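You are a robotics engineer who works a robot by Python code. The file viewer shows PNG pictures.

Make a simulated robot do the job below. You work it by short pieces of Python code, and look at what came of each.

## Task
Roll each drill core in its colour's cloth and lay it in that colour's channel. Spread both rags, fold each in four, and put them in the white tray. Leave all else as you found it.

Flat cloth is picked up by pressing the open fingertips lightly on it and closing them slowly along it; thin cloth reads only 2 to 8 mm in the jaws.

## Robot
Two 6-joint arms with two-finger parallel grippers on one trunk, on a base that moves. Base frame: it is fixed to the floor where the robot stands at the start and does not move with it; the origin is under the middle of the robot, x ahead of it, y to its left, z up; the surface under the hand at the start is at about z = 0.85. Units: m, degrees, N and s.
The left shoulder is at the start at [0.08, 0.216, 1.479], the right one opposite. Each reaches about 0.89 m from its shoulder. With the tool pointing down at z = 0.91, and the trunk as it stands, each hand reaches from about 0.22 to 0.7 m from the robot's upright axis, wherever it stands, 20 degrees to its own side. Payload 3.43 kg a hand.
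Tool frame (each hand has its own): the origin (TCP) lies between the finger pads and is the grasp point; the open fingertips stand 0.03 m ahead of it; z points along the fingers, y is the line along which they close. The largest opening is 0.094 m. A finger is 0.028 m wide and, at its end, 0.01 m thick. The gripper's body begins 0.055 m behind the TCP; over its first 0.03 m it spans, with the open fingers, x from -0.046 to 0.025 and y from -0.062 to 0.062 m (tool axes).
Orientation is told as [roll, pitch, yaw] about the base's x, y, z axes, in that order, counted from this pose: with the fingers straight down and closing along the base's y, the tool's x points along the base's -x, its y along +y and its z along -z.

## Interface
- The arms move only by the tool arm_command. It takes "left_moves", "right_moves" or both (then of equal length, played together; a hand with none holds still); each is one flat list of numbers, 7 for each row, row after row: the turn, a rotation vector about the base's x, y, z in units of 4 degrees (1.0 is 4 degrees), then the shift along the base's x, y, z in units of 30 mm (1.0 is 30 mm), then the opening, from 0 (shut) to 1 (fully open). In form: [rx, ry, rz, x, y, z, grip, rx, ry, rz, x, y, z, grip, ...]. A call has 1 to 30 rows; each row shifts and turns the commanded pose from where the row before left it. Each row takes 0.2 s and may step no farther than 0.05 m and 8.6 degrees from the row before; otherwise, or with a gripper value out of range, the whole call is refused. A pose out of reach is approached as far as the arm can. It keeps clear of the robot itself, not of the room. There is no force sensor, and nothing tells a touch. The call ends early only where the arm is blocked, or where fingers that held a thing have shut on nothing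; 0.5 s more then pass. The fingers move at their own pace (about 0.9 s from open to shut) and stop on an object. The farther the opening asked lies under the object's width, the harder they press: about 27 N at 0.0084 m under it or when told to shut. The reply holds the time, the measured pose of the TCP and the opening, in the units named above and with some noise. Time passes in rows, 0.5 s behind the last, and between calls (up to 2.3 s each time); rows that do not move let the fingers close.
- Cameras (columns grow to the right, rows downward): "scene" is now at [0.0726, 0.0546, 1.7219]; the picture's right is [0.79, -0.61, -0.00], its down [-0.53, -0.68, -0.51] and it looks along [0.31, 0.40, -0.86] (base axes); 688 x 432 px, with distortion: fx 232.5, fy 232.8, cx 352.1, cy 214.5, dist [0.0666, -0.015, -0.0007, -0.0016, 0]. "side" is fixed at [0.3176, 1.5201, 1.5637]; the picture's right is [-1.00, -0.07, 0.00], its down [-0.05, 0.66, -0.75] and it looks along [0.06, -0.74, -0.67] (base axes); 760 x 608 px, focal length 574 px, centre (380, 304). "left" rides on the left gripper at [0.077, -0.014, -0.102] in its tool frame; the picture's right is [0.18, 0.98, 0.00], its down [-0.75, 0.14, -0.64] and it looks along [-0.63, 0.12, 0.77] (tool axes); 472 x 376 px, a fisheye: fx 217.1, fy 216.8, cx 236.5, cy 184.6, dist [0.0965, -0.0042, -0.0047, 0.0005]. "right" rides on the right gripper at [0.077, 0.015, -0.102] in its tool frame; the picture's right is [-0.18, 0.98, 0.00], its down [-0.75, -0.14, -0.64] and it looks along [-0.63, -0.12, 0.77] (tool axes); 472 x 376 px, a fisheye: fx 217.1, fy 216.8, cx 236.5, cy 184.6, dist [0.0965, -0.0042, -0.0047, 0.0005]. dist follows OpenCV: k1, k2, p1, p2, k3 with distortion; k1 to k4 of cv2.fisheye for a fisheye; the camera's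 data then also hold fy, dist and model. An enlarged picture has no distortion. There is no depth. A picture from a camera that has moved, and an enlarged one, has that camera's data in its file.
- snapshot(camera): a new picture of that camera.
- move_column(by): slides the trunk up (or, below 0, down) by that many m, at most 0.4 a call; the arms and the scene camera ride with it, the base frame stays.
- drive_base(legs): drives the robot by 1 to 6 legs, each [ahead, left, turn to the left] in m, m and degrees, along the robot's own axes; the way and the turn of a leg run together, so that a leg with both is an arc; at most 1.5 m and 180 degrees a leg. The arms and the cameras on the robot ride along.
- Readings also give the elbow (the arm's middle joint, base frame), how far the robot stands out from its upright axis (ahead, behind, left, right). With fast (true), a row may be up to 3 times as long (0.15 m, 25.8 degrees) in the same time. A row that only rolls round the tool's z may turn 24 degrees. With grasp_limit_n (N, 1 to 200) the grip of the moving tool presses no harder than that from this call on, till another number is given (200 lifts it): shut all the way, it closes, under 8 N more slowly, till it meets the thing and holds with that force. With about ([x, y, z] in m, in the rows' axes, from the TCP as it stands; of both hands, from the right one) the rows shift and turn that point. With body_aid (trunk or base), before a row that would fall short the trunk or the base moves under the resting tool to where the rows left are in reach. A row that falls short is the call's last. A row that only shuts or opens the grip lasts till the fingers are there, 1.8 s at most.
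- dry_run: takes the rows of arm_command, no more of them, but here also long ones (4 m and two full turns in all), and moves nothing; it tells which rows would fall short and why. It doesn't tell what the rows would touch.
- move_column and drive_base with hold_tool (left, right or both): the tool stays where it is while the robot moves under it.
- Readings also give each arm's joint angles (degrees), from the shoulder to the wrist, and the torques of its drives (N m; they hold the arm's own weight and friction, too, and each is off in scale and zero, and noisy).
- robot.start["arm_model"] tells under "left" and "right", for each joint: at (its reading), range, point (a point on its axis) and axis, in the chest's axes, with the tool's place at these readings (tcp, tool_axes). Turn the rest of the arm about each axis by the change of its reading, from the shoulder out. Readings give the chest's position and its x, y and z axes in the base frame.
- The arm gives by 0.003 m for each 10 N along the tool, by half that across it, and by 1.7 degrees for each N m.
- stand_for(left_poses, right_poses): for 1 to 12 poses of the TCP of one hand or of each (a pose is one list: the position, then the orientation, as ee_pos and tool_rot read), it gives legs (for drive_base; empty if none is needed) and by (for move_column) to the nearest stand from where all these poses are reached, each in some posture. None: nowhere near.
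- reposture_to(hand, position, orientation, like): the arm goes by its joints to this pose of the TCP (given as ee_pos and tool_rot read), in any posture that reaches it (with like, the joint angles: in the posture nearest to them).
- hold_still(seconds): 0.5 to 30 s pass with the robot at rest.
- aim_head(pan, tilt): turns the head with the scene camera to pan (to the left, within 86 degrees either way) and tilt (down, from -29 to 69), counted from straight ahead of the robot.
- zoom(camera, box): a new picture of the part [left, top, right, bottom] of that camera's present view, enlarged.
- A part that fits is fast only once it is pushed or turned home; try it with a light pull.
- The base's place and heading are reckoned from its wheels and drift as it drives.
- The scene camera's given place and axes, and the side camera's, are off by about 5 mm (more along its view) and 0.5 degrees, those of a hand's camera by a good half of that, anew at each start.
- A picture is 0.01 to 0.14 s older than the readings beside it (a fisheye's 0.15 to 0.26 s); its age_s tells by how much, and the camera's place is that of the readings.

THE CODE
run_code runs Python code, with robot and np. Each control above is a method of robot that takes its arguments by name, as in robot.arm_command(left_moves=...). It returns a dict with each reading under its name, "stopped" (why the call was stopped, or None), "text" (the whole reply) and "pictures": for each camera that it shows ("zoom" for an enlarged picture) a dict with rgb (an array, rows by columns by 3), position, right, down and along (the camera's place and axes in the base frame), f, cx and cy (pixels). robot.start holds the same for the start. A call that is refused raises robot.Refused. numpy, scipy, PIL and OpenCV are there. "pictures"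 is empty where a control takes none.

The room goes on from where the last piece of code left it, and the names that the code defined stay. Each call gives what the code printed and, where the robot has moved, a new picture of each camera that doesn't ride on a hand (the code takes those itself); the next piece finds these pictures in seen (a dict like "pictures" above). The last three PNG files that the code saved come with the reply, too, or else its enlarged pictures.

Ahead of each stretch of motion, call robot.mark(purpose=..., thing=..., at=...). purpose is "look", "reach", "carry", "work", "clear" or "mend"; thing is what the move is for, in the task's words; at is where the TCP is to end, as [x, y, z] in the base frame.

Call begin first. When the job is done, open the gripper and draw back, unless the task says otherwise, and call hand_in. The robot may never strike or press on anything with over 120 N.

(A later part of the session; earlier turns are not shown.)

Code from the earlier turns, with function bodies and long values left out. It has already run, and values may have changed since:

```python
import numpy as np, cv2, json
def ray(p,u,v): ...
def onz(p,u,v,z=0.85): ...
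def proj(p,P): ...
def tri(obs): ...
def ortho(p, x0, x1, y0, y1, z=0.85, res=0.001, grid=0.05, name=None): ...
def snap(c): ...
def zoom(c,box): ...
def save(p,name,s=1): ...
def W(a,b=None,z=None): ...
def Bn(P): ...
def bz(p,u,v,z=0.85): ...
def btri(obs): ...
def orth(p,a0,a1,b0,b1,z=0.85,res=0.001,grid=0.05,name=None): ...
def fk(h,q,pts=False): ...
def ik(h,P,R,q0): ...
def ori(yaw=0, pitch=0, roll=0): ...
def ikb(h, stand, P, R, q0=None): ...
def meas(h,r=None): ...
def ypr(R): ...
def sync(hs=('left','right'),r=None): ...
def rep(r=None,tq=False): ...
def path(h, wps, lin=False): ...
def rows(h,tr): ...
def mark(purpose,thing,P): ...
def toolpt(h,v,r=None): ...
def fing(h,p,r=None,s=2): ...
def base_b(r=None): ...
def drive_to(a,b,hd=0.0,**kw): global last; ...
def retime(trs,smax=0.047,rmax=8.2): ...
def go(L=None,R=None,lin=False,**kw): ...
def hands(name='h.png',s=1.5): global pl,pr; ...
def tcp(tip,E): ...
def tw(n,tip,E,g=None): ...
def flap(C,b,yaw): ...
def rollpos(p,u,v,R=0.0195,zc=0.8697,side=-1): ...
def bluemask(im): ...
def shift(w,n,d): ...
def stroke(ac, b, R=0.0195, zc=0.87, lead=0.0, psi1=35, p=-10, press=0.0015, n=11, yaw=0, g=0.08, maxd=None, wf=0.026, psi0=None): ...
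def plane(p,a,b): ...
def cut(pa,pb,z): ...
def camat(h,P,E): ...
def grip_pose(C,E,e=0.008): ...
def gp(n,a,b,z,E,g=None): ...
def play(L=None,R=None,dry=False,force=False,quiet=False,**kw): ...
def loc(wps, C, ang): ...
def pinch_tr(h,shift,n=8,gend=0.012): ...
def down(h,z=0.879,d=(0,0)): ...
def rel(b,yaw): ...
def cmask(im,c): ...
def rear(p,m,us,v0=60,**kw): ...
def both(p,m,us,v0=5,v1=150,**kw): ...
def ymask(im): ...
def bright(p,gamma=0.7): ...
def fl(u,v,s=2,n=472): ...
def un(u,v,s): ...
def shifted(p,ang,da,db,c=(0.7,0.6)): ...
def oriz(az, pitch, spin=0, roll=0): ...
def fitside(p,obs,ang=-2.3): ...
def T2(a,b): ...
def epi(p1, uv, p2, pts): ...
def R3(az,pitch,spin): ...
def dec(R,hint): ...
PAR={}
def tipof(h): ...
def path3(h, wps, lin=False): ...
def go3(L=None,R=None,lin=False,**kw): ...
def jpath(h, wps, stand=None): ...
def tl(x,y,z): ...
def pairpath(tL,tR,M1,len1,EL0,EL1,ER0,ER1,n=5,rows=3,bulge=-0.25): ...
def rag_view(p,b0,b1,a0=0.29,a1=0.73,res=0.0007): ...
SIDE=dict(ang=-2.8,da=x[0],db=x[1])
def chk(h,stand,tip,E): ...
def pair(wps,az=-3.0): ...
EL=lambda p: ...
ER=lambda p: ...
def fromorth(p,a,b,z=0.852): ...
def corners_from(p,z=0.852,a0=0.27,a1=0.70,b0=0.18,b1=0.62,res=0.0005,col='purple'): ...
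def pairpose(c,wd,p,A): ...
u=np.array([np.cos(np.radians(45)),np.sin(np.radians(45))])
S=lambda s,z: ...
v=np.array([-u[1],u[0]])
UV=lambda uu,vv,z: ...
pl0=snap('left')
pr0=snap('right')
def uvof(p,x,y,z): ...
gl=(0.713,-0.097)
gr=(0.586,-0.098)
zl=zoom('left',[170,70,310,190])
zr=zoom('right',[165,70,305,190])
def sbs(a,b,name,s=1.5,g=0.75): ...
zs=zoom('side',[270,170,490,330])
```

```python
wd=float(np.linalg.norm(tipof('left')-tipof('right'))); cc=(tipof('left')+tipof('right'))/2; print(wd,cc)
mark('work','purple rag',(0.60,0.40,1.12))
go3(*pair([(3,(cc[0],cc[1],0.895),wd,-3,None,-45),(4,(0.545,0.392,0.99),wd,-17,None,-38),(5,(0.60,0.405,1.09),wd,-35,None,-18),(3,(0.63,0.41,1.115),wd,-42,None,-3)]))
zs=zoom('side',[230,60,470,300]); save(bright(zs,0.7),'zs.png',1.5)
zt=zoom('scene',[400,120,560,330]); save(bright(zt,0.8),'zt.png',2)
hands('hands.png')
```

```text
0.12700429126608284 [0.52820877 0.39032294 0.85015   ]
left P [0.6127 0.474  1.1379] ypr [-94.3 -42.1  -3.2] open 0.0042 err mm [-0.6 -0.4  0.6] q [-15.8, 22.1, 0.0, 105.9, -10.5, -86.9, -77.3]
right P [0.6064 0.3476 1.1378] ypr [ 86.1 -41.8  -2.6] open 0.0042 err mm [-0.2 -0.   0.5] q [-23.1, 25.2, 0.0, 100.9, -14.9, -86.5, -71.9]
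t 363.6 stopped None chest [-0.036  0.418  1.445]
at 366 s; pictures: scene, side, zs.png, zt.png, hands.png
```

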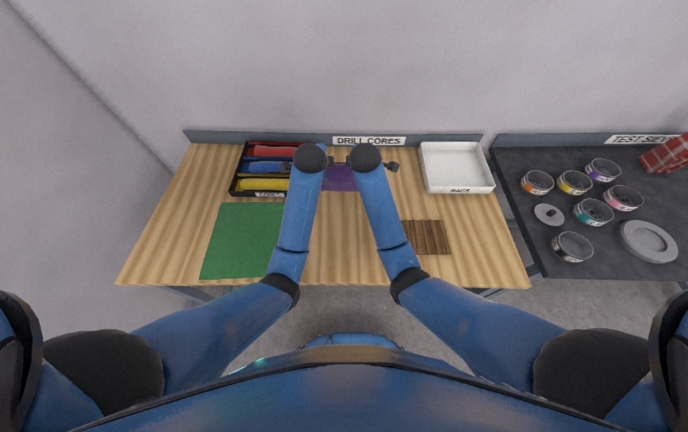

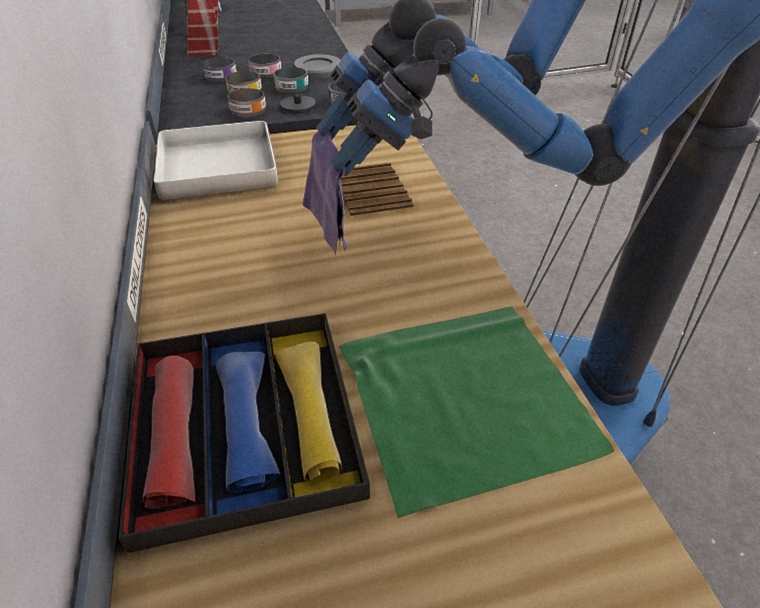

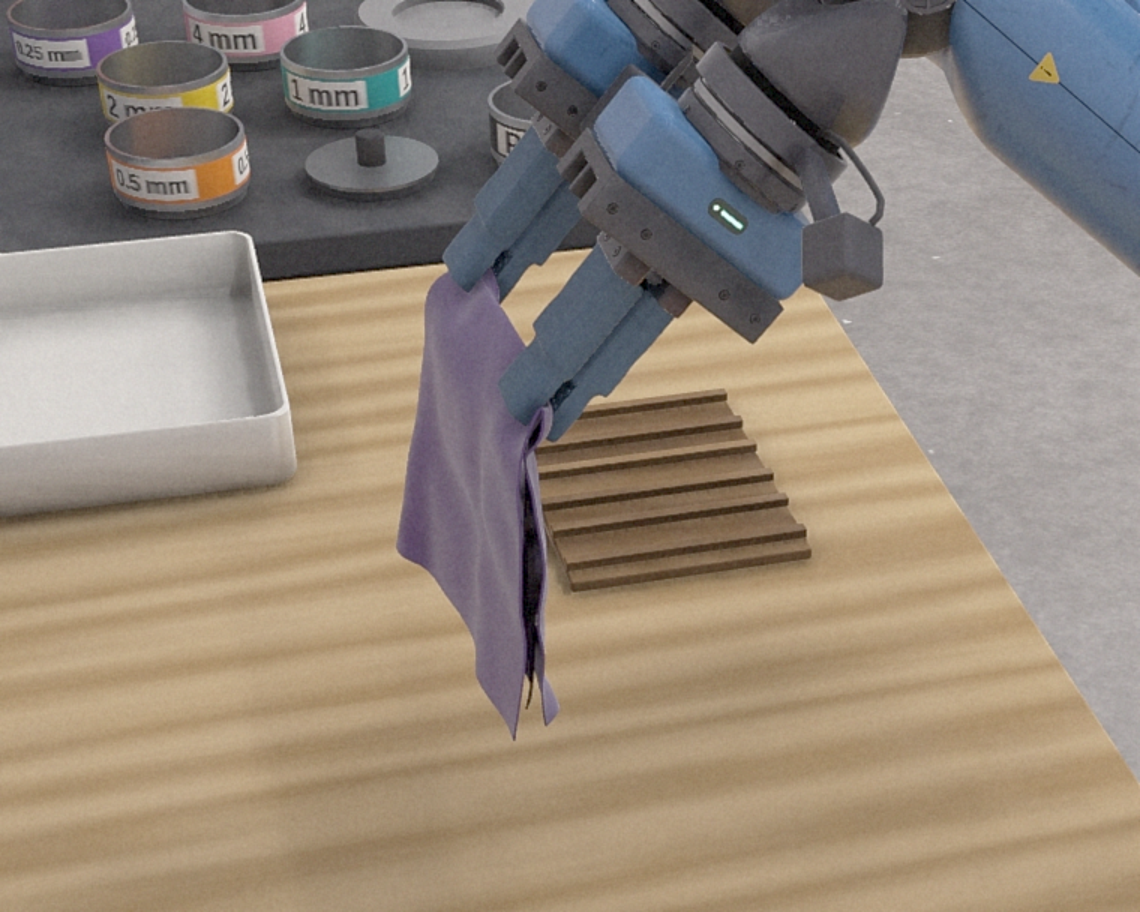

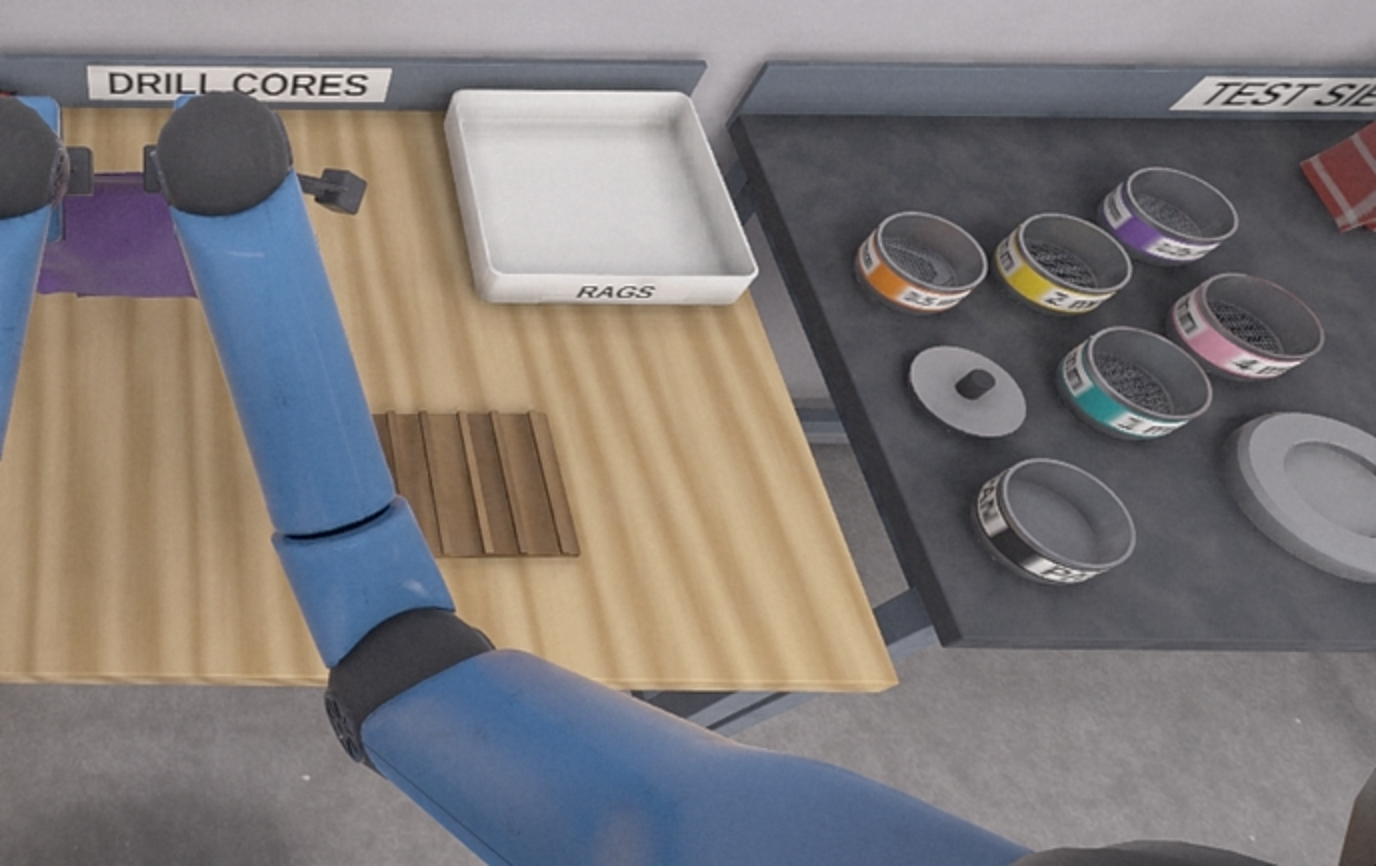

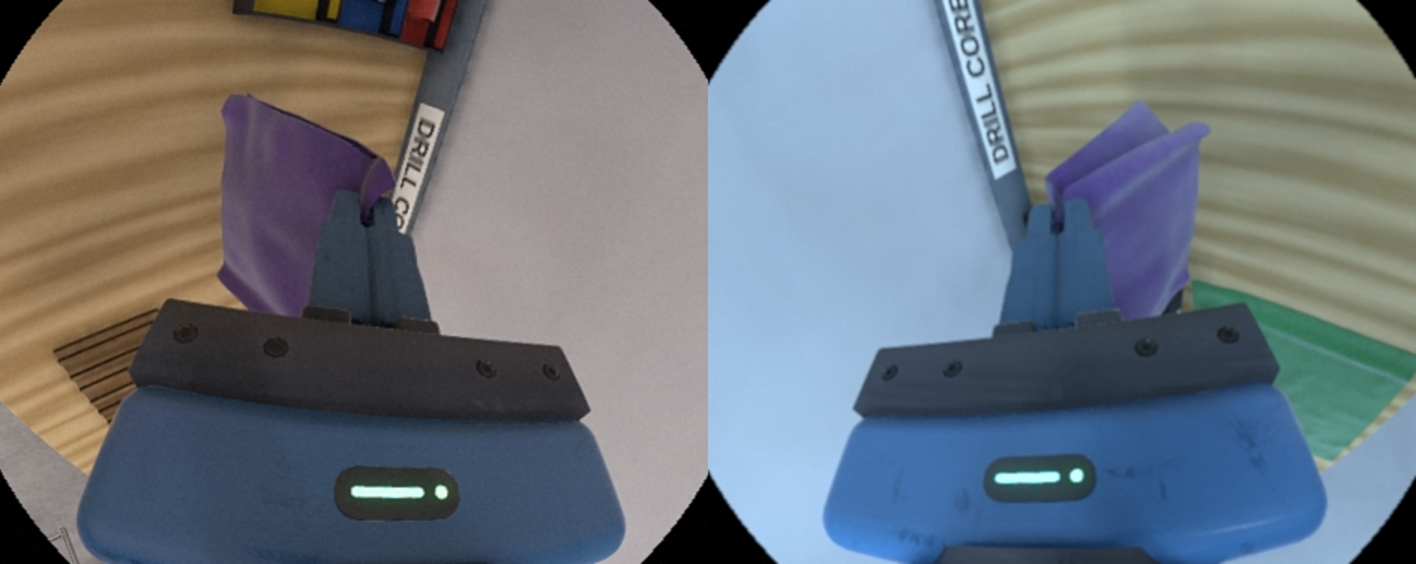

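```python
for nm,(x,y),z in [('bottom NL',(483,303),0.85),('bottom NR',(738,305),0.85),('rim NL',(491,276),0.91),('rim NR',(759,277),0.91),('rim FL',(451,89),0.91),('rim FR',(688,92),0.91),('bench NR',(899,684),0.85),('bench edge',(640,686),0.85),('dark NL',(958,641),0.89)]:
    print(nm,bz(zt,x/2,y/2,z).round(3))
ps=snap('scene')
print('foot',bz(ps,437,313,0.0),bz(ps,452,306,0.0))
print('rim height', btri([(zt,491/2,276/2)]) if False else '')
for st in [(0.07,-0.09,1.40,-3),(0.05,-0.09,1.38,-3),(0.05,0.0,1.38,-10),(0.03,-0.09,1.36,-3),(0.07,-0.09,1.445,-3)]:
  print(st)
  for c_,p in [((0.92,-0.10,1.10),-55),((0.92,-0.10,1.005),-50),((0.85,-0.098,0.94),-40),((0.755,-0.093,0.868),-25),((0.76,-0.093,0.97),-25)]:
    out=[]
    for h,t,E in pairpose(c_,0.127,p,-3):
        q,e=chk(h,st,t,E); out.append(str(q.astype(int))+('' if e<0.001 else '!%.3f'%e))
    print('  ',c_,p,out)
```

```text
bottom NL [0.679 0.036 0.85 ]
bottom NR [ 0.66  -0.238  0.85 ]
rim NL [0.669 0.047 0.91 ]
rim NR [ 0.651 -0.226  0.91 ]
rim FL [0.947 0.028 0.91 ]
rim FR [ 0.925 -0.248  0.91 ]
bench NR [ 0.255 -0.226  0.85 ]
bench edge [ 0.267 -0.004  0.85 ]
dark NL [ 0.278 -0.261  0.89 ]
foot [ 0.3099 -0.1724  0.    ] [ 0.3483 -0.2847 -0.    ]
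rim height 
(0.07, -0.09, 1.4, -3)
   (0.92, -0.1, 1.1) -55 ['[-12  44   0  66 -11 -56 -77]', '[-18  47   0  59 -18 -54 -69]']
   (0.92, -0.1, 1.005) -50 ['[-11  45   0  49 -12 -45 -74]', '[-18  50   0  40 -20 -43 -64]']
   (0.85, -0.098, 0.94) -40 ['[-12  36   0  60  -9 -56 -75]', '[-19  40   0  52 -15 -55 -67]']
   (0.755, -0.093, 0.868) -25 ['[-13  27   0  67  -6 -70 -76]', '[-20  31   0  60  -9 -68 -68]']
   (0.76, -0.093, 0.97) -25 ['[-13  30   0  81  -6 -86 -78]', '[-20  33   0  75  -8 -85 -71]']
(0.05, -0.09, 1.38, -3)
   (0.92, -0.1, 1.1) -55 ['[-11  48   0  60 -11 -55 -77]', '[-17  52   0  53 -18 -53 -69]']
   (0.92, -0.1, 1.005) -50 ['[-11  50   0  43 -12 -44 -74]', '[-17  57   0  30 -21 -40 -63]']
   (0.85, -0.098, 0.94) -40 ['[-12  40   0  56  -9 -56 -76]', '[-18  44   0  48 -14 -54 -67]']
   (0.755, -0.093, 0.868) -25 ['[-13  31   0  64  -6 -71 -77]', '[-20  35   0  57  -9 -69 -69]']
   (0.76, -0.093, 0.97) -25 ['[-13  34   0  77  -5 -87 -78]', '[-19  37   0  72  -8 -85 -72]']
(0.05, 0.0, 1.38, -10)
   (0.92, -0.1, 1.1) -55 ['[-12  48   0  60 -18 -57 -69]', '[-17  55   0  47 -11 -48 -77]']
   (0.92, -0.1, 1.005) -50 ['[-11  50   0  43 -19 -46 -64]', '[-16  65   0  12 -15 -28 -71]!0.003']
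   (0.85, -0.098, 0.94) -40 ['[-13  40   0  55 -15 -58 -67]', '[-17  47   0  41  -8 -50 -77]']
   (0.755, -0.093, 0.868) -25 ['[-14  32   0  63  -9 -72 -68]', '[-18  37   0  54  -5 -66 -78]']
   (0.76, -0.093, 0.97) -25 ['[-14  35   0  77  -9 -88 -70]', '[-18  39   0  68  -4 -83 -80]']
(0.03, -0.09, 1.36, -3)
   (0.92, -0.1, 1.1) -55 ['[-11  54   0  54 -11 -53 -77]', '[-17  58   0  45 -18 -50 -68]']
   (0.92, -0.1, 1.005) -50 ['[-10  56   0  34 -12 -42 -74]', '[-17  67   0  12 -24 -32 -59]!0.004']
   (0.85, -0.098, 0.94) -40 ['[-11  45   0  51  -9 -56 -76]', '[-18  49   0  41 -14 -53 -68]']
   (0.755, -0.093, 0.868) -25 ['[-12  35   0  61  -5 -72 -77]', '[-19  39   0  54  -8 -69 -70]']
   (0.76, -0.093, 0.97) -25 ['[-12  38   0  74  -5 -87 -79]', '[-19  42   0  67  -8 -85 -72]']
(0.07, -0.09, 1.445, -3)
   (0.92, -0.1, 1.1) -55 ['[-12  42   0  60 -13 -49 -75]', '[-18  46   0  53 -20 -47 -66]']
   (0.92, -0.1, 1.005) -50 ['[-11  47   0  38 -15 -36 -71]', '[-18  56   0  20 -28 -30 -54]']
   (0.85, -0.098, 0.94) -40 ['[-12  37   0  50 -11 -47 -73]', '[-19  42   0  40 -17 -45 -63]']
   (0.755, -0.093, 0.868) -25 ['[-13  29   0  57  -6 -61 -75]', '[-20  33   0  49 -10 -59 -67]']
   (0.76, -0.093, 0.97) -25 ['[-13  29   0  75  -6 -79 -77]', '[-20  32   0  69  -8 -78 -70]']
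at 366 s; pictures: none, as the robot has not moved
```

```python
zb=zoom('scene',[280,290,520,370]); save(bright(zb,0.7),'zb.png',2)
pd=shifted(snap('side'),**SIDE)
for z in (0.1,0.15,0.2,0.25,0.3): print(z,bz(pd,610,385,z).round(3),bz(ps,352,332.5,z).round(3),bz(ps,305,347,z).round(3))
print(base_b())
```

```text
0.1 [-0.288  0.313  0.1  ] [0.216 0.403 0.1  ] [0.161 0.682 0.1  ]
0.15 [-0.251  0.346  0.15 ] [0.212 0.403 0.15 ] [0.158 0.674 0.15 ]
0.2 [-0.214  0.379  0.2  ] [0.207 0.404 0.2  ] [0.155 0.665 0.2  ]
0.25 [-0.176  0.412  0.25 ] [0.202 0.404 0.25 ] [0.152 0.657 0.25 ]
0.3 [-0.14   0.445  0.3  ] [0.197 0.404 0.3  ] [0.149 0.648 0.3  ]
(np.float64(-0.036309043923250815), np.float64(0.41784448462242435), -3.3999999999999986)
at 366 s; pictures: zb.png
```

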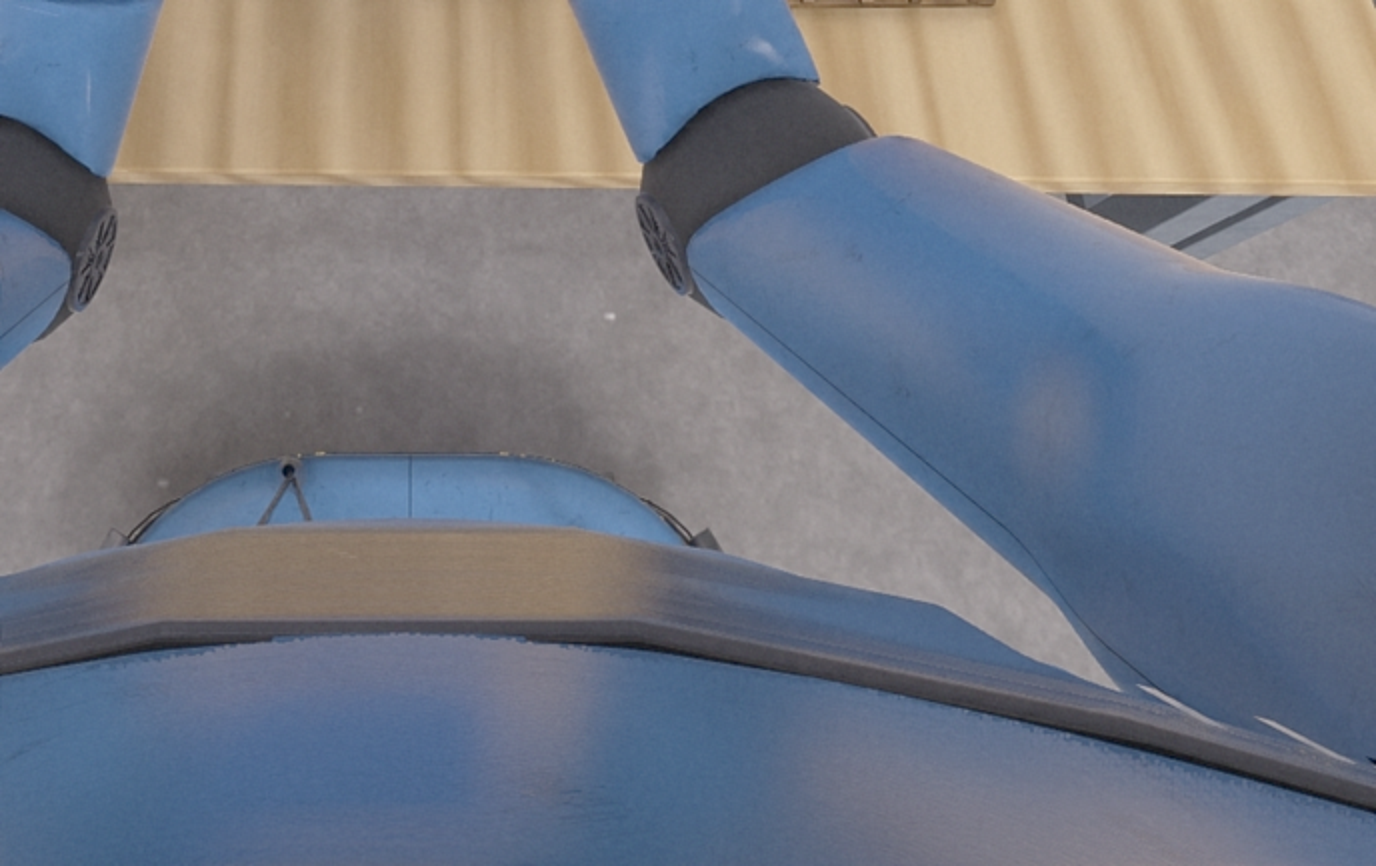

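```python
mark('carry','purple rag',(0.737,-0.105,0.895))
r=drive_to(0.03,-0.065,-3.4)
ps=snap('scene'); zt=zoom('scene',[270,120,430,260]); save(bright(zt,0.9),'zt.png',2)
hands('hands.png')
```

```text
left P [0.6699 0.036  1.1378] ypr [-95.3 -42.1  -3.7] open 0.0042 err mm [0. 0. 0.] q [-15.8, 22.1, 0.0, 105.9, -10.5, -86.9, -77.4]
right P [ 0.6621 -0.09    1.1375] ypr [ 85.3 -41.9  -3. ] open 0.0042 err mm [0. 0. 0.] q [-23.1, 25.1, 0.0, 101.0, -14.9, -86.4, -71.8]
t 372.6 stopped stopped in leg 1: the robot was blocked (the scanner: something stands in the base's way); the commanded pose is now the measured one chest [ 0.02  -0.014  1.445]
base [ 0.0203 -0.0135 -4.1   ]
at 373 s; pictures: scene, side, zt.png, hands.png
```

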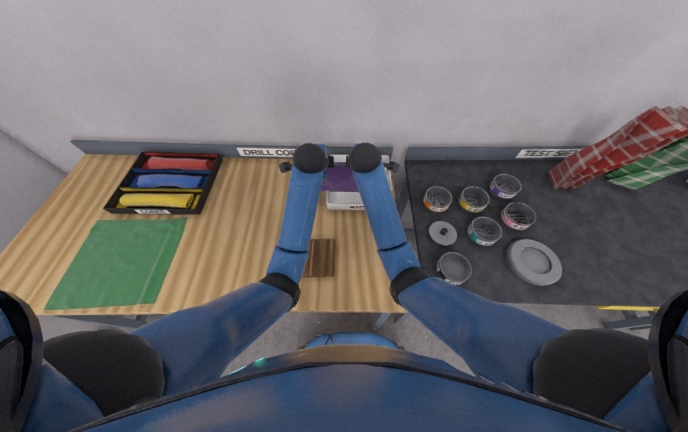

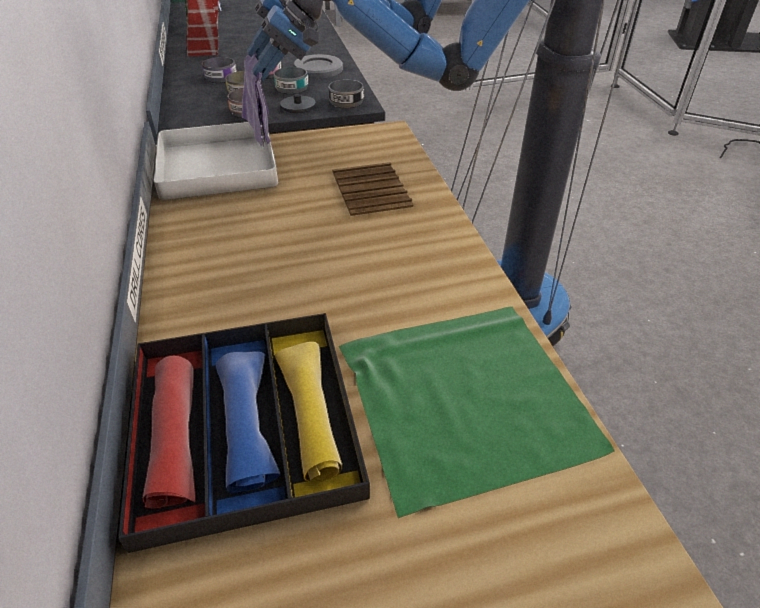

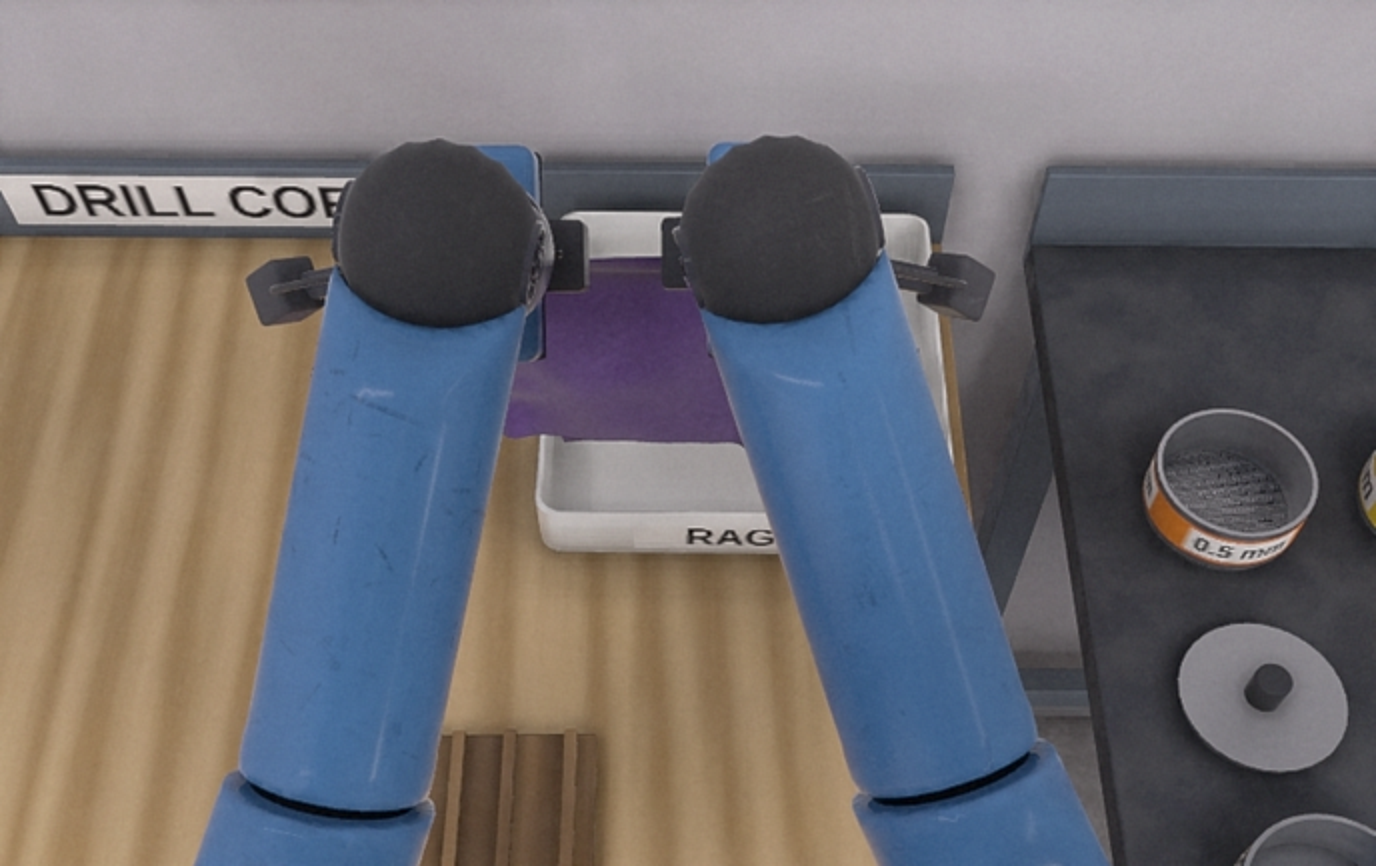

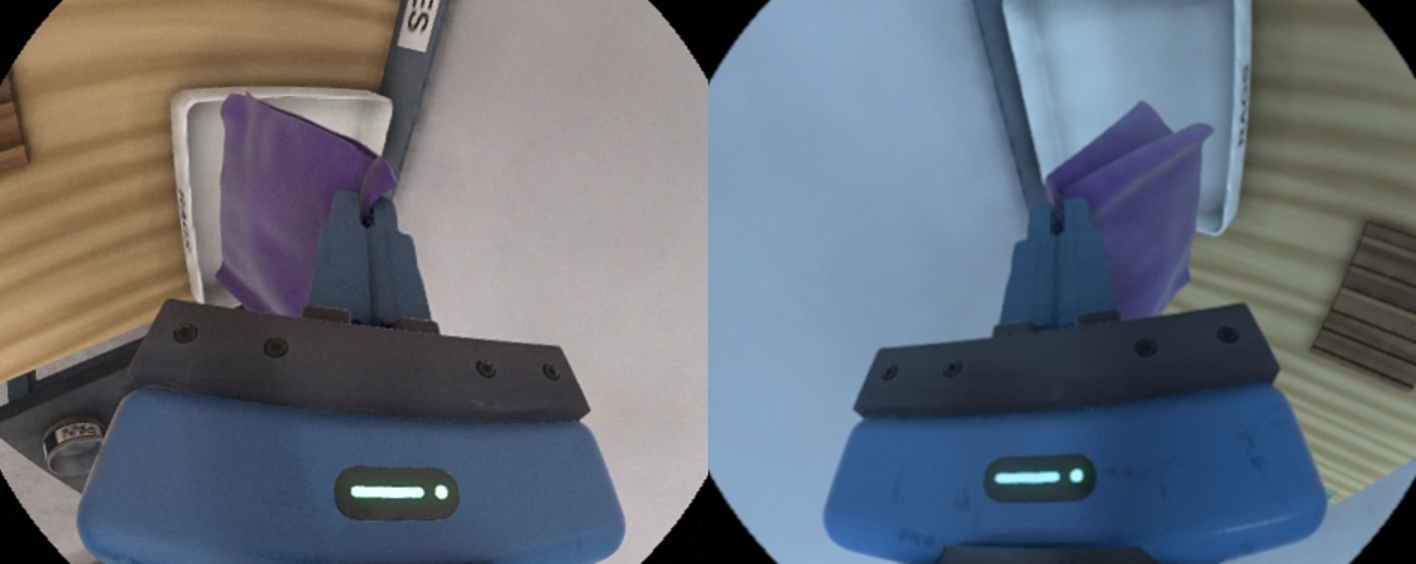

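```python
pl0=snap('left'); pr0=snap('right')
print('head: bottom NL',bz(zt,548/2,550/2,0.85).round(3),'bottom mid',bz(zt,775/2,553/2,0.85).round(3))
for z in (0.895,0.90,0.905):
    print(z,'rim near',bz(zt,600/2,513/2,z).round(3),'rim left',bz(zt,537/2,480/2,z).round(3),'rim far',bz(zt,620/2,211/2,z).round(3),'rim right',bz(zt,931/2,235/2,z).round(3))
orth(pr0,0.62,1.0,-0.28,0.08,z=0.90,res=0.0006,grid=0.02,name='or.png')
orth(pl0,0.62,1.0,-0.28,0.08,z=0.90,res=0.0006,grid=0.02,name='ol.png')
for ch in (1.445,1.40,1.37):
  st=(*base_b()[:2],ch,base_b()[2]); print(st)
  for c_,p in [((0.90,-0.105,1.10),-55),((0.90,-0.105,1.003),-55),((0.86,-0.103,0.99),-48),((0.78,-0.098,0.94),-35),((0.737,-0.095,0.868),-22)]:
    out=[]
    for h,t,E in pairpose(c_,0.127,p,-4):
        q,e=chk(h,st,t,E); out.append(str(q.astype(int))+('' if e<0.001 else '!%.3f'%e))
    print('  ',c_,p,out)
```

```text
head: bottom NL [0.68  0.046 0.85 ] bottom mid [ 0.666 -0.111  0.85 ]
0.895 rim near [0.677 0.007 0.895] rim left [0.707 0.049 0.895] rim far [ 0.958 -0.018  0.895] rim right [ 0.916 -0.252  0.895]
0.9 rim near [0.673 0.007 0.9  ] rim left [0.703 0.048 0.9  ] rim far [ 0.953 -0.018  0.9  ] rim right [ 0.911 -0.251  0.9  ]
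0.905 rim near [0.67  0.007 0.905] rim left [0.699 0.048 0.905] rim far [ 0.948 -0.018  0.905] rim right [ 0.906 -0.249  0.905]
(np.float64(0.02029416624049982), np.float64(-0.013514688919947705), 1.445, -4.1)
   (0.9, -0.105, 1.1) -55 ['[-16  56   0  34 -22 -38 -63]', '[-11  51   0  44 -14 -41 -73]']
   (0.9, -0.105, 1.003) -55 ['[-16  58   0  12 -38 -20 -45]!0.023', '[-11  58   0  12 -30 -18 -55]!0.011']
   (0.86, -0.103, 0.99) -48 ['[-17  58   0  12 -29 -27 -52]!0.001', '[-12  48   0  34 -15 -35 -70]']
   (0.78, -0.098, 0.94) -35 ['[-18  41   0  44 -13 -52 -67]', '[-13  37   0  52  -9 -55 -75]']
   (0.737, -0.095, 0.868) -22 ['[-18  52   0  12 -10 -44 -66]', '[-12  41   0  35  -6 -55 -75]']
(np.float64(0.02029416624049982), np.float64(-0.013514688919947705), 1.4, -4.1)
   (0.9, -0.105, 1.1) -55 ['[-16  55   0  44 -19 -46 -67]', '[-11  51   0  51 -12 -49 -75]']
   (0.9, -0.105, 1.003) -55 ['[-16  62   0  12 -34 -24 -49]!0.005', '[-11  54   0  29 -19 -29 -67]']
   (0.86, -0.103, 0.99) -48 ['[-17  50   0  38 -19 -43 -64]', '[-12  45   0  47 -12 -46 -74]']
   (0.78, -0.098, 0.94) -35 ['[-18  40   0  55 -12 -61 -69]', '[-13  36   0  61  -8 -63 -76]']
   (0.737, -0.095, 0.868) -22 ['[-18  42   0  42  -8 -63 -69]', '[-12  38   0  50  -5 -66 -77]']
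(np.float64(0.02029416624049982), np.float64(-0.013514688919947705), 1.37, -4.1)
   (0.9, -0.105, 1.1) -55 ['[-16  56   0  48 -17 -51 -69]', '[-11  52   0  55 -12 -53 -76]']
   (0.9, -0.105, 1.003) -55 ['[-16  58   0  27 -25 -33 -59]', '[-11  51   0  39 -16 -37 -71]']
   (0.86, -0.103, 0.99) -48 ['[-17  49   0  46 -17 -49 -67]', '[-12  45   0  53 -11 -51 -75]']
   (0.78, -0.098, 0.94) -35 ['[-18  40   0  60 -11 -67 -70]', '[-13  36   0  66  -8 -68 -77]']
   (0.737, -0.095, 0.868) -22 ['[-18  41   0  50  -7 -70 -70]', '[-12  37   0  57  -5 -72 -77]']
at 373 s; pictures: or.png, ol.png
```

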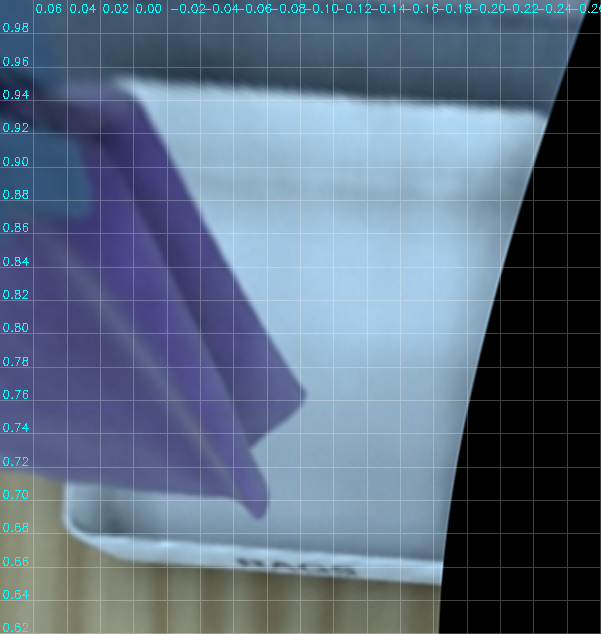

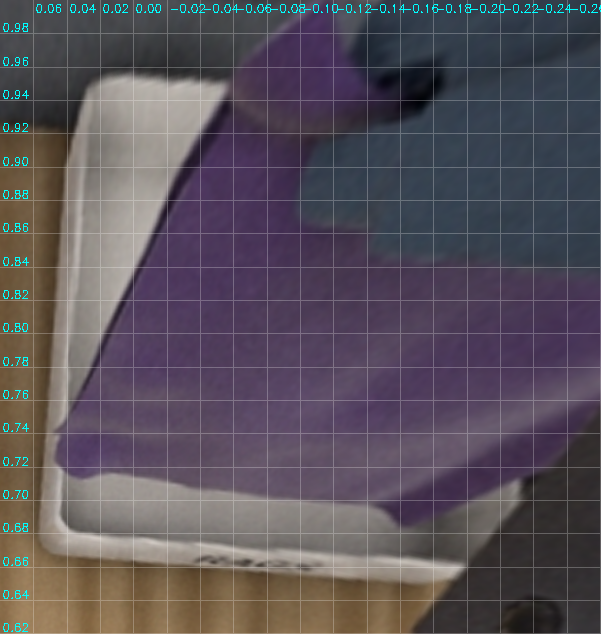

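```python
mark('carry','purple rag',(0.737,-0.10,0.895))
PAR['left']=np.array([-4.,-42,-90]); PAR['right']=np.array([-4.,-42,90])
go3(*pair([(5,(0.80,-0.08,1.112),wd,-50,None,-4),(4,(0.893,-0.111,1.095),wd,-55,None,-4)]),quiet=True)
last=robot.move_column(by=-0.075); sync(); rep(0)
zs=zoom('side',[110,30,330,220]); save(bright(zs,0.8),'zs.png',1.5)
hands('hands.png')
```

```text
left P [ 0.8739 -0.0465  1.0378] ypr [-97.1 -54.7  -6.1] open 0.0042 err mm [0. 0. 0.] q [-17.2, 54.4, 0.0, 36.3, -22.1, -39.1, -62.2]
right P [ 0.8646 -0.1725  1.0377] ypr [ 83.1 -54.7  -5.7] open 0.0042 err mm [0. 0. 0.] q [-10.8, 48.7, 0.0, 47.6, -13.2, -42.6, -74.0]
t 376.4 stopped None chest [ 0.021 -0.013  1.37 ]
at 377 s; pictures: scene, side, zs.png, hands.png
```

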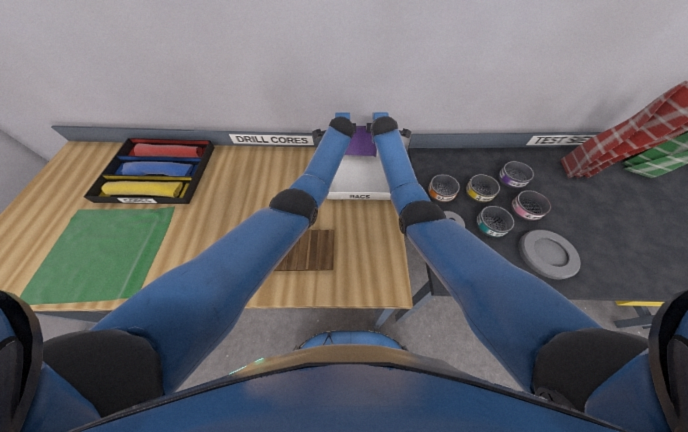

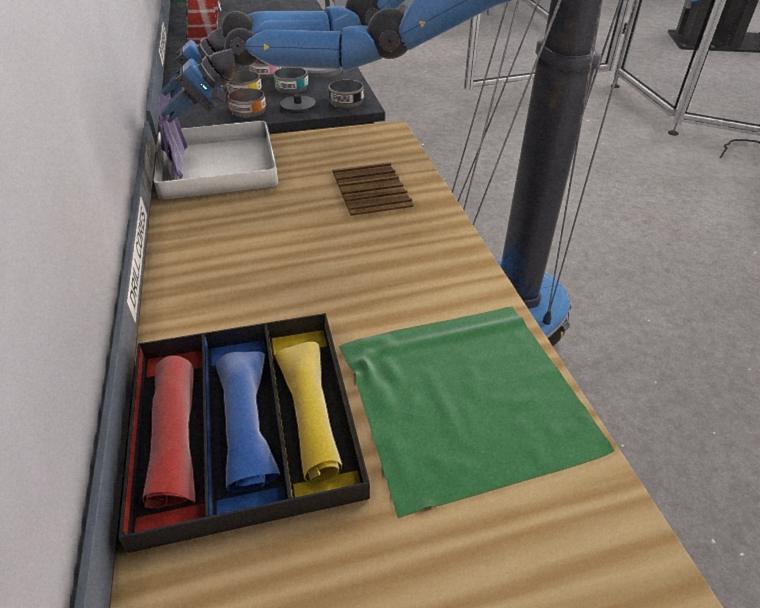

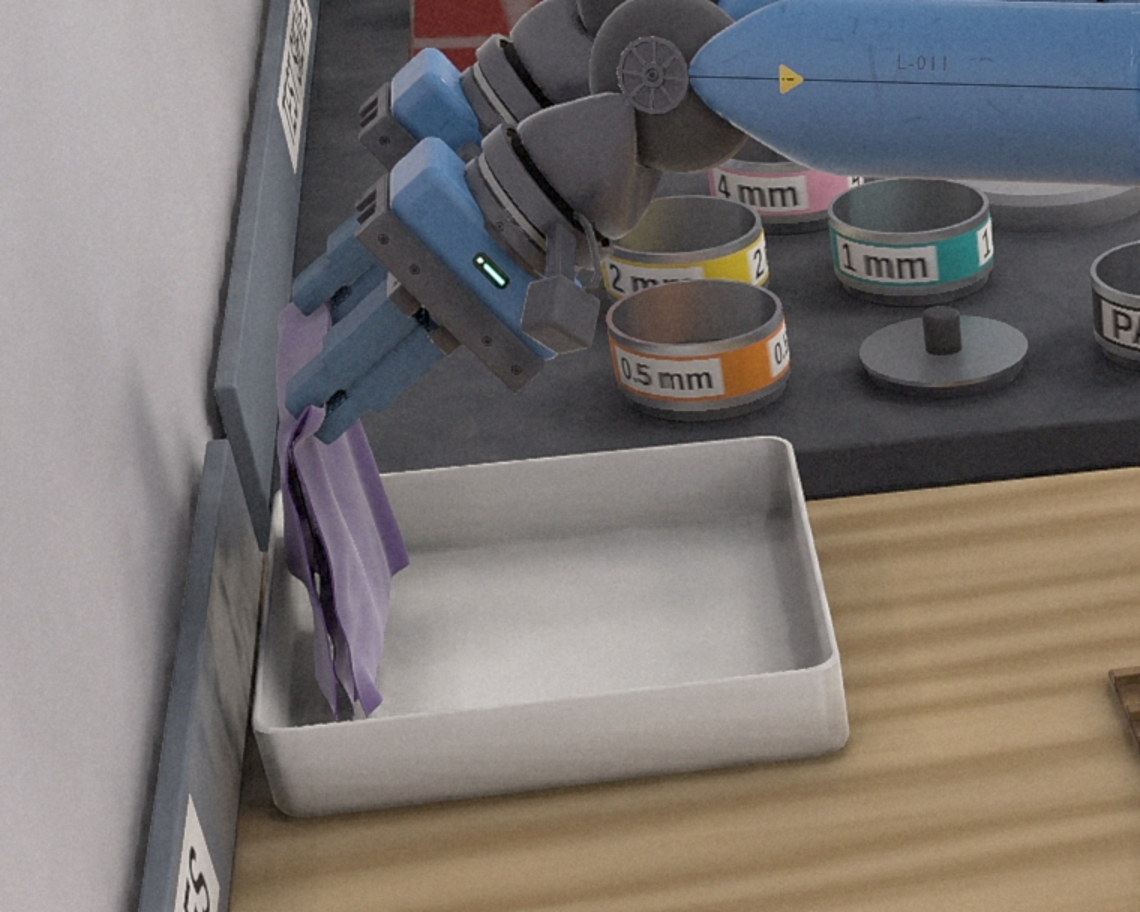

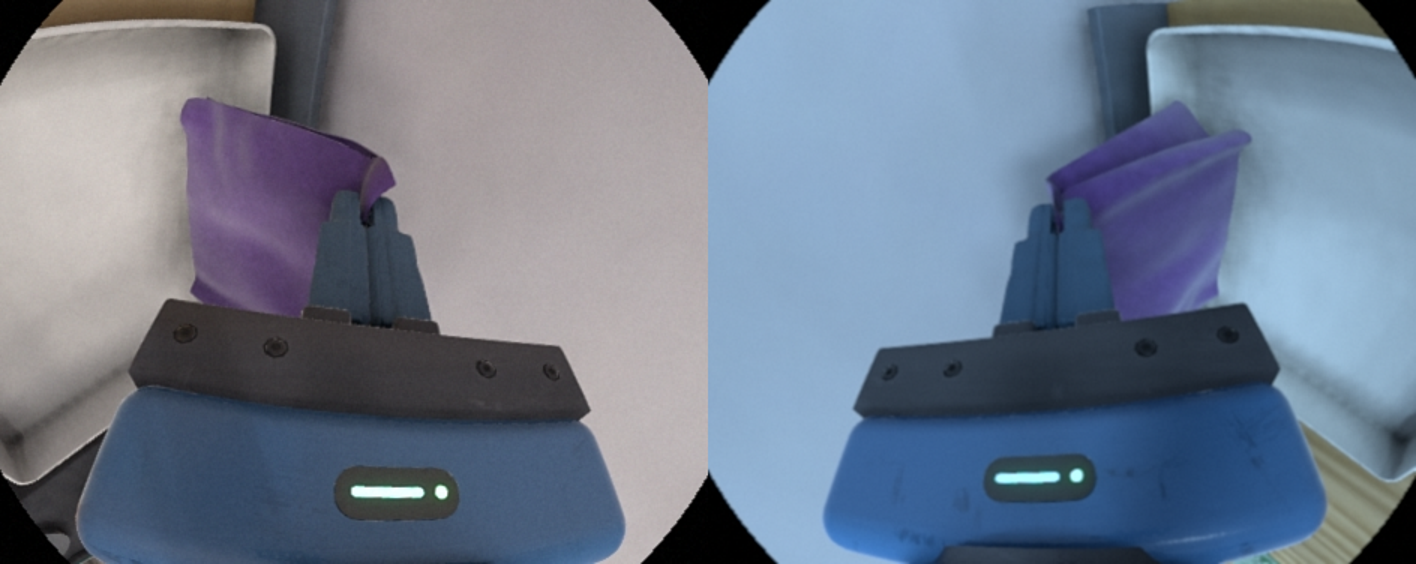

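```python
T=lambda a,z:(a,-0.111+(0.893-a)*0.07,z)
go3(*pair([(2,T(0.889,0.999),wd,-54,None,-4),(3,T(0.85,0.991),wd,-48,None,-4),(2,T(0.81,0.972),wd,-42,None,-4),(2,T(0.772,0.938),wd,-35,None,-4),(2,T(0.745,0.896),wd,-28,None,-4),(2,T(0.732,0.872),wd,-24,None,-4)]))
zs=zoom('side',[130,60,330,220]); save(bright(zs,0.8),'zs.png',1.5)
zt=zoom('scene',[300,130,420,230]); save(bright(zt,0.9),'zt.png',1.5)
hands('hands.png')
```

```text
left P [ 0.7231 -0.0354  0.8984] ypr [-94.7 -24.   -1.8] open 0.0042 err mm [-1.1  0.1 -1. ] q [-19.3, 37.9, 0.0, 55.1, -8.2, -70.2, -69.8]
right P [ 0.7142 -0.1625  0.8988] ypr [ 85.4 -24.2  -1.5] open 0.0042 err mm [-1.2 -0.3 -0.6] q [-12.0, 33.5, 0.0, 62.8, -4.9, -72.6, -77.3]
t 380.4 stopped None chest [ 0.02  -0.014  1.37 ]
at 380 s; pictures: scene, side, zs.png, zt.png, hands.png
```

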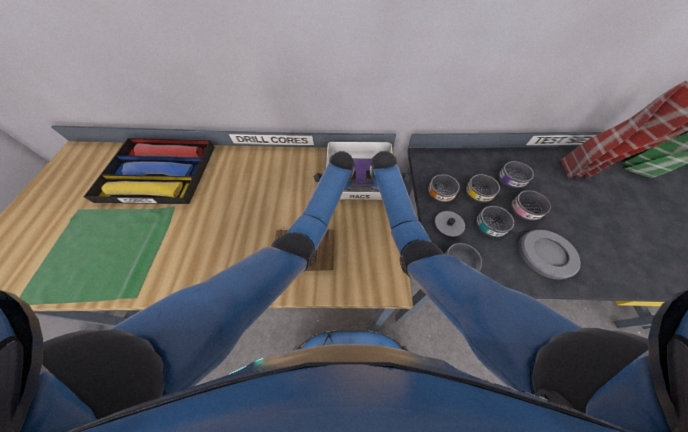

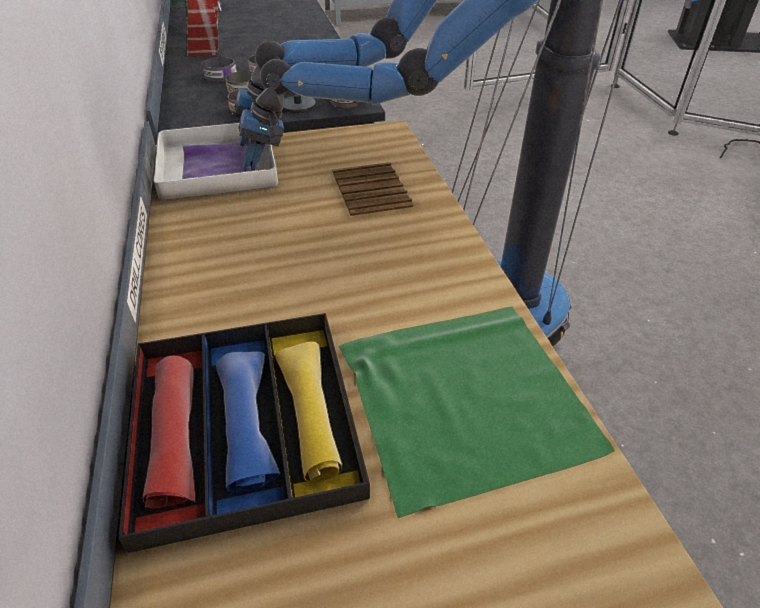

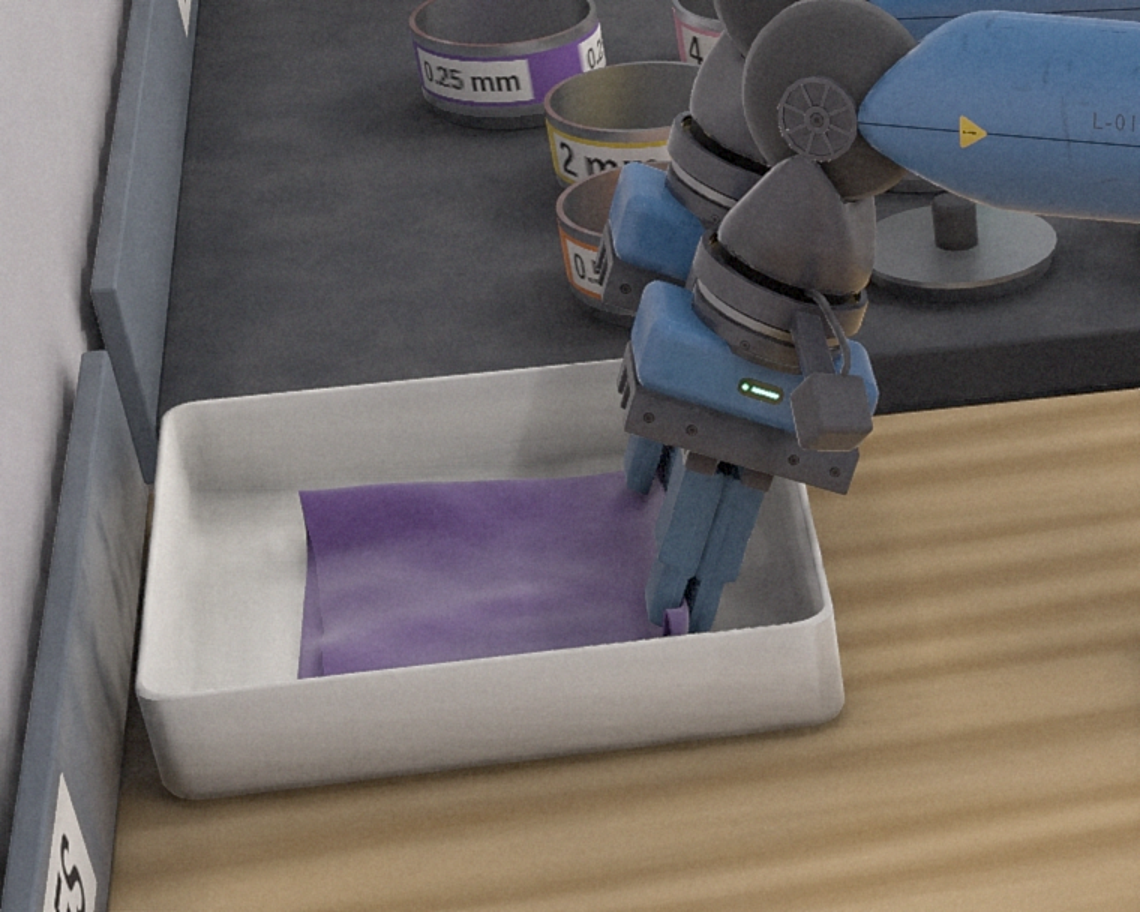

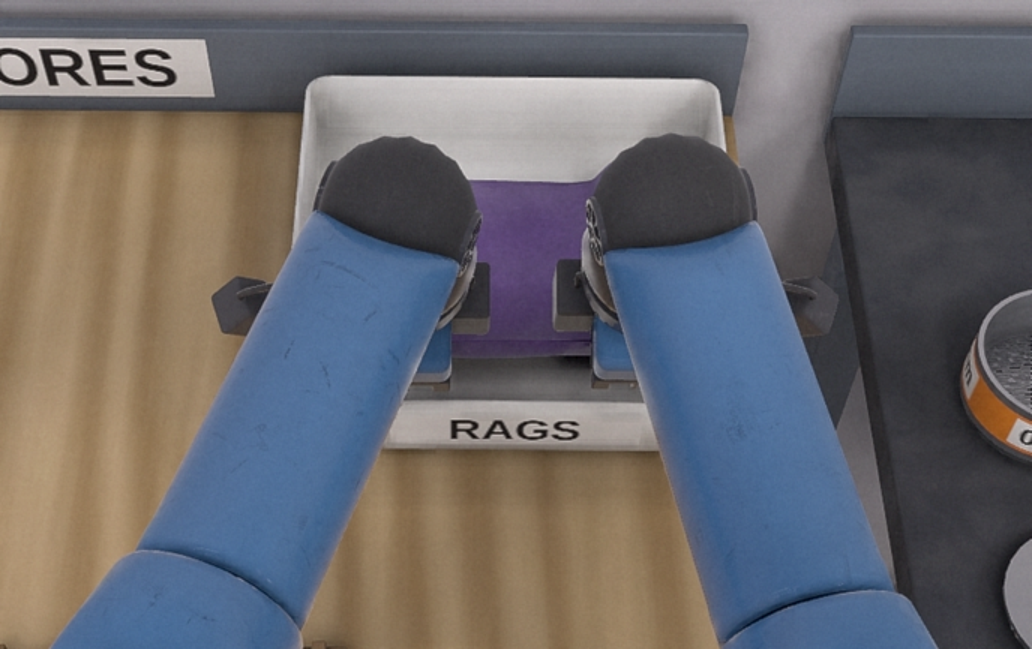

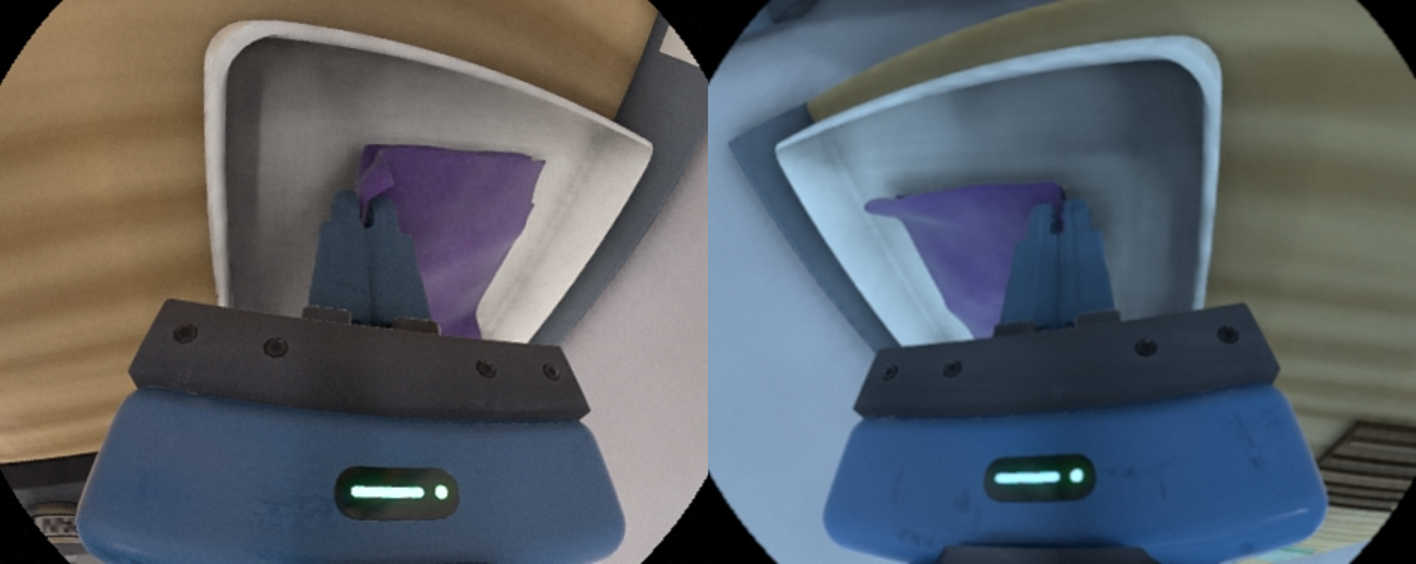

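```python
mark('clear','purple rag',(0.55,-0.05,1.0))
go3(*pair([(2,T(0.730,0.873),wd,-24,0.02,-4),(2,T(0.718,0.883),wd,-24,0.022,-4),(3,T(0.712,0.935),wd+0.01,-22,0.03,-4),(6,(0.545,-0.052,0.97),0.296,-15,0.05,-4)]))
zs=zoom('side',[140,100,300,210]); save(bright(zs,0.8),'zs.png',1.5)
zt=zoom('scene',[315,135,405,205]); save(bright(zt,0.9),'zt.png',2)
orth(zt,0.66,0.96,-0.26,0.06,z=0.857,res=0.0004,grid=0.02,name='o.png')
```

```text
left P [0.5468 0.0969 0.9985] ypr [-94.4 -15.3  -0.7] open 0.0497 err mm [-0.8  0.7 -0.5] q [-10.4, 13.3, 0.0, 115.6, -3.4, -113.9, -81.6]
right P [ 0.5262 -0.1998  0.9988] ypr [ 85.9 -15.2  -0.8] open 0.0504 err mm [-0.7 -0.7 -0.2] q [-9.5, 13.3, 0.0, 115.8, -2.4, -113.9, -81.8]
t 384.7 stopped None chest [ 0.02  -0.013  1.37 ]
at 385 s; pictures: scene, side, zs.png, zt.png, o.png
```

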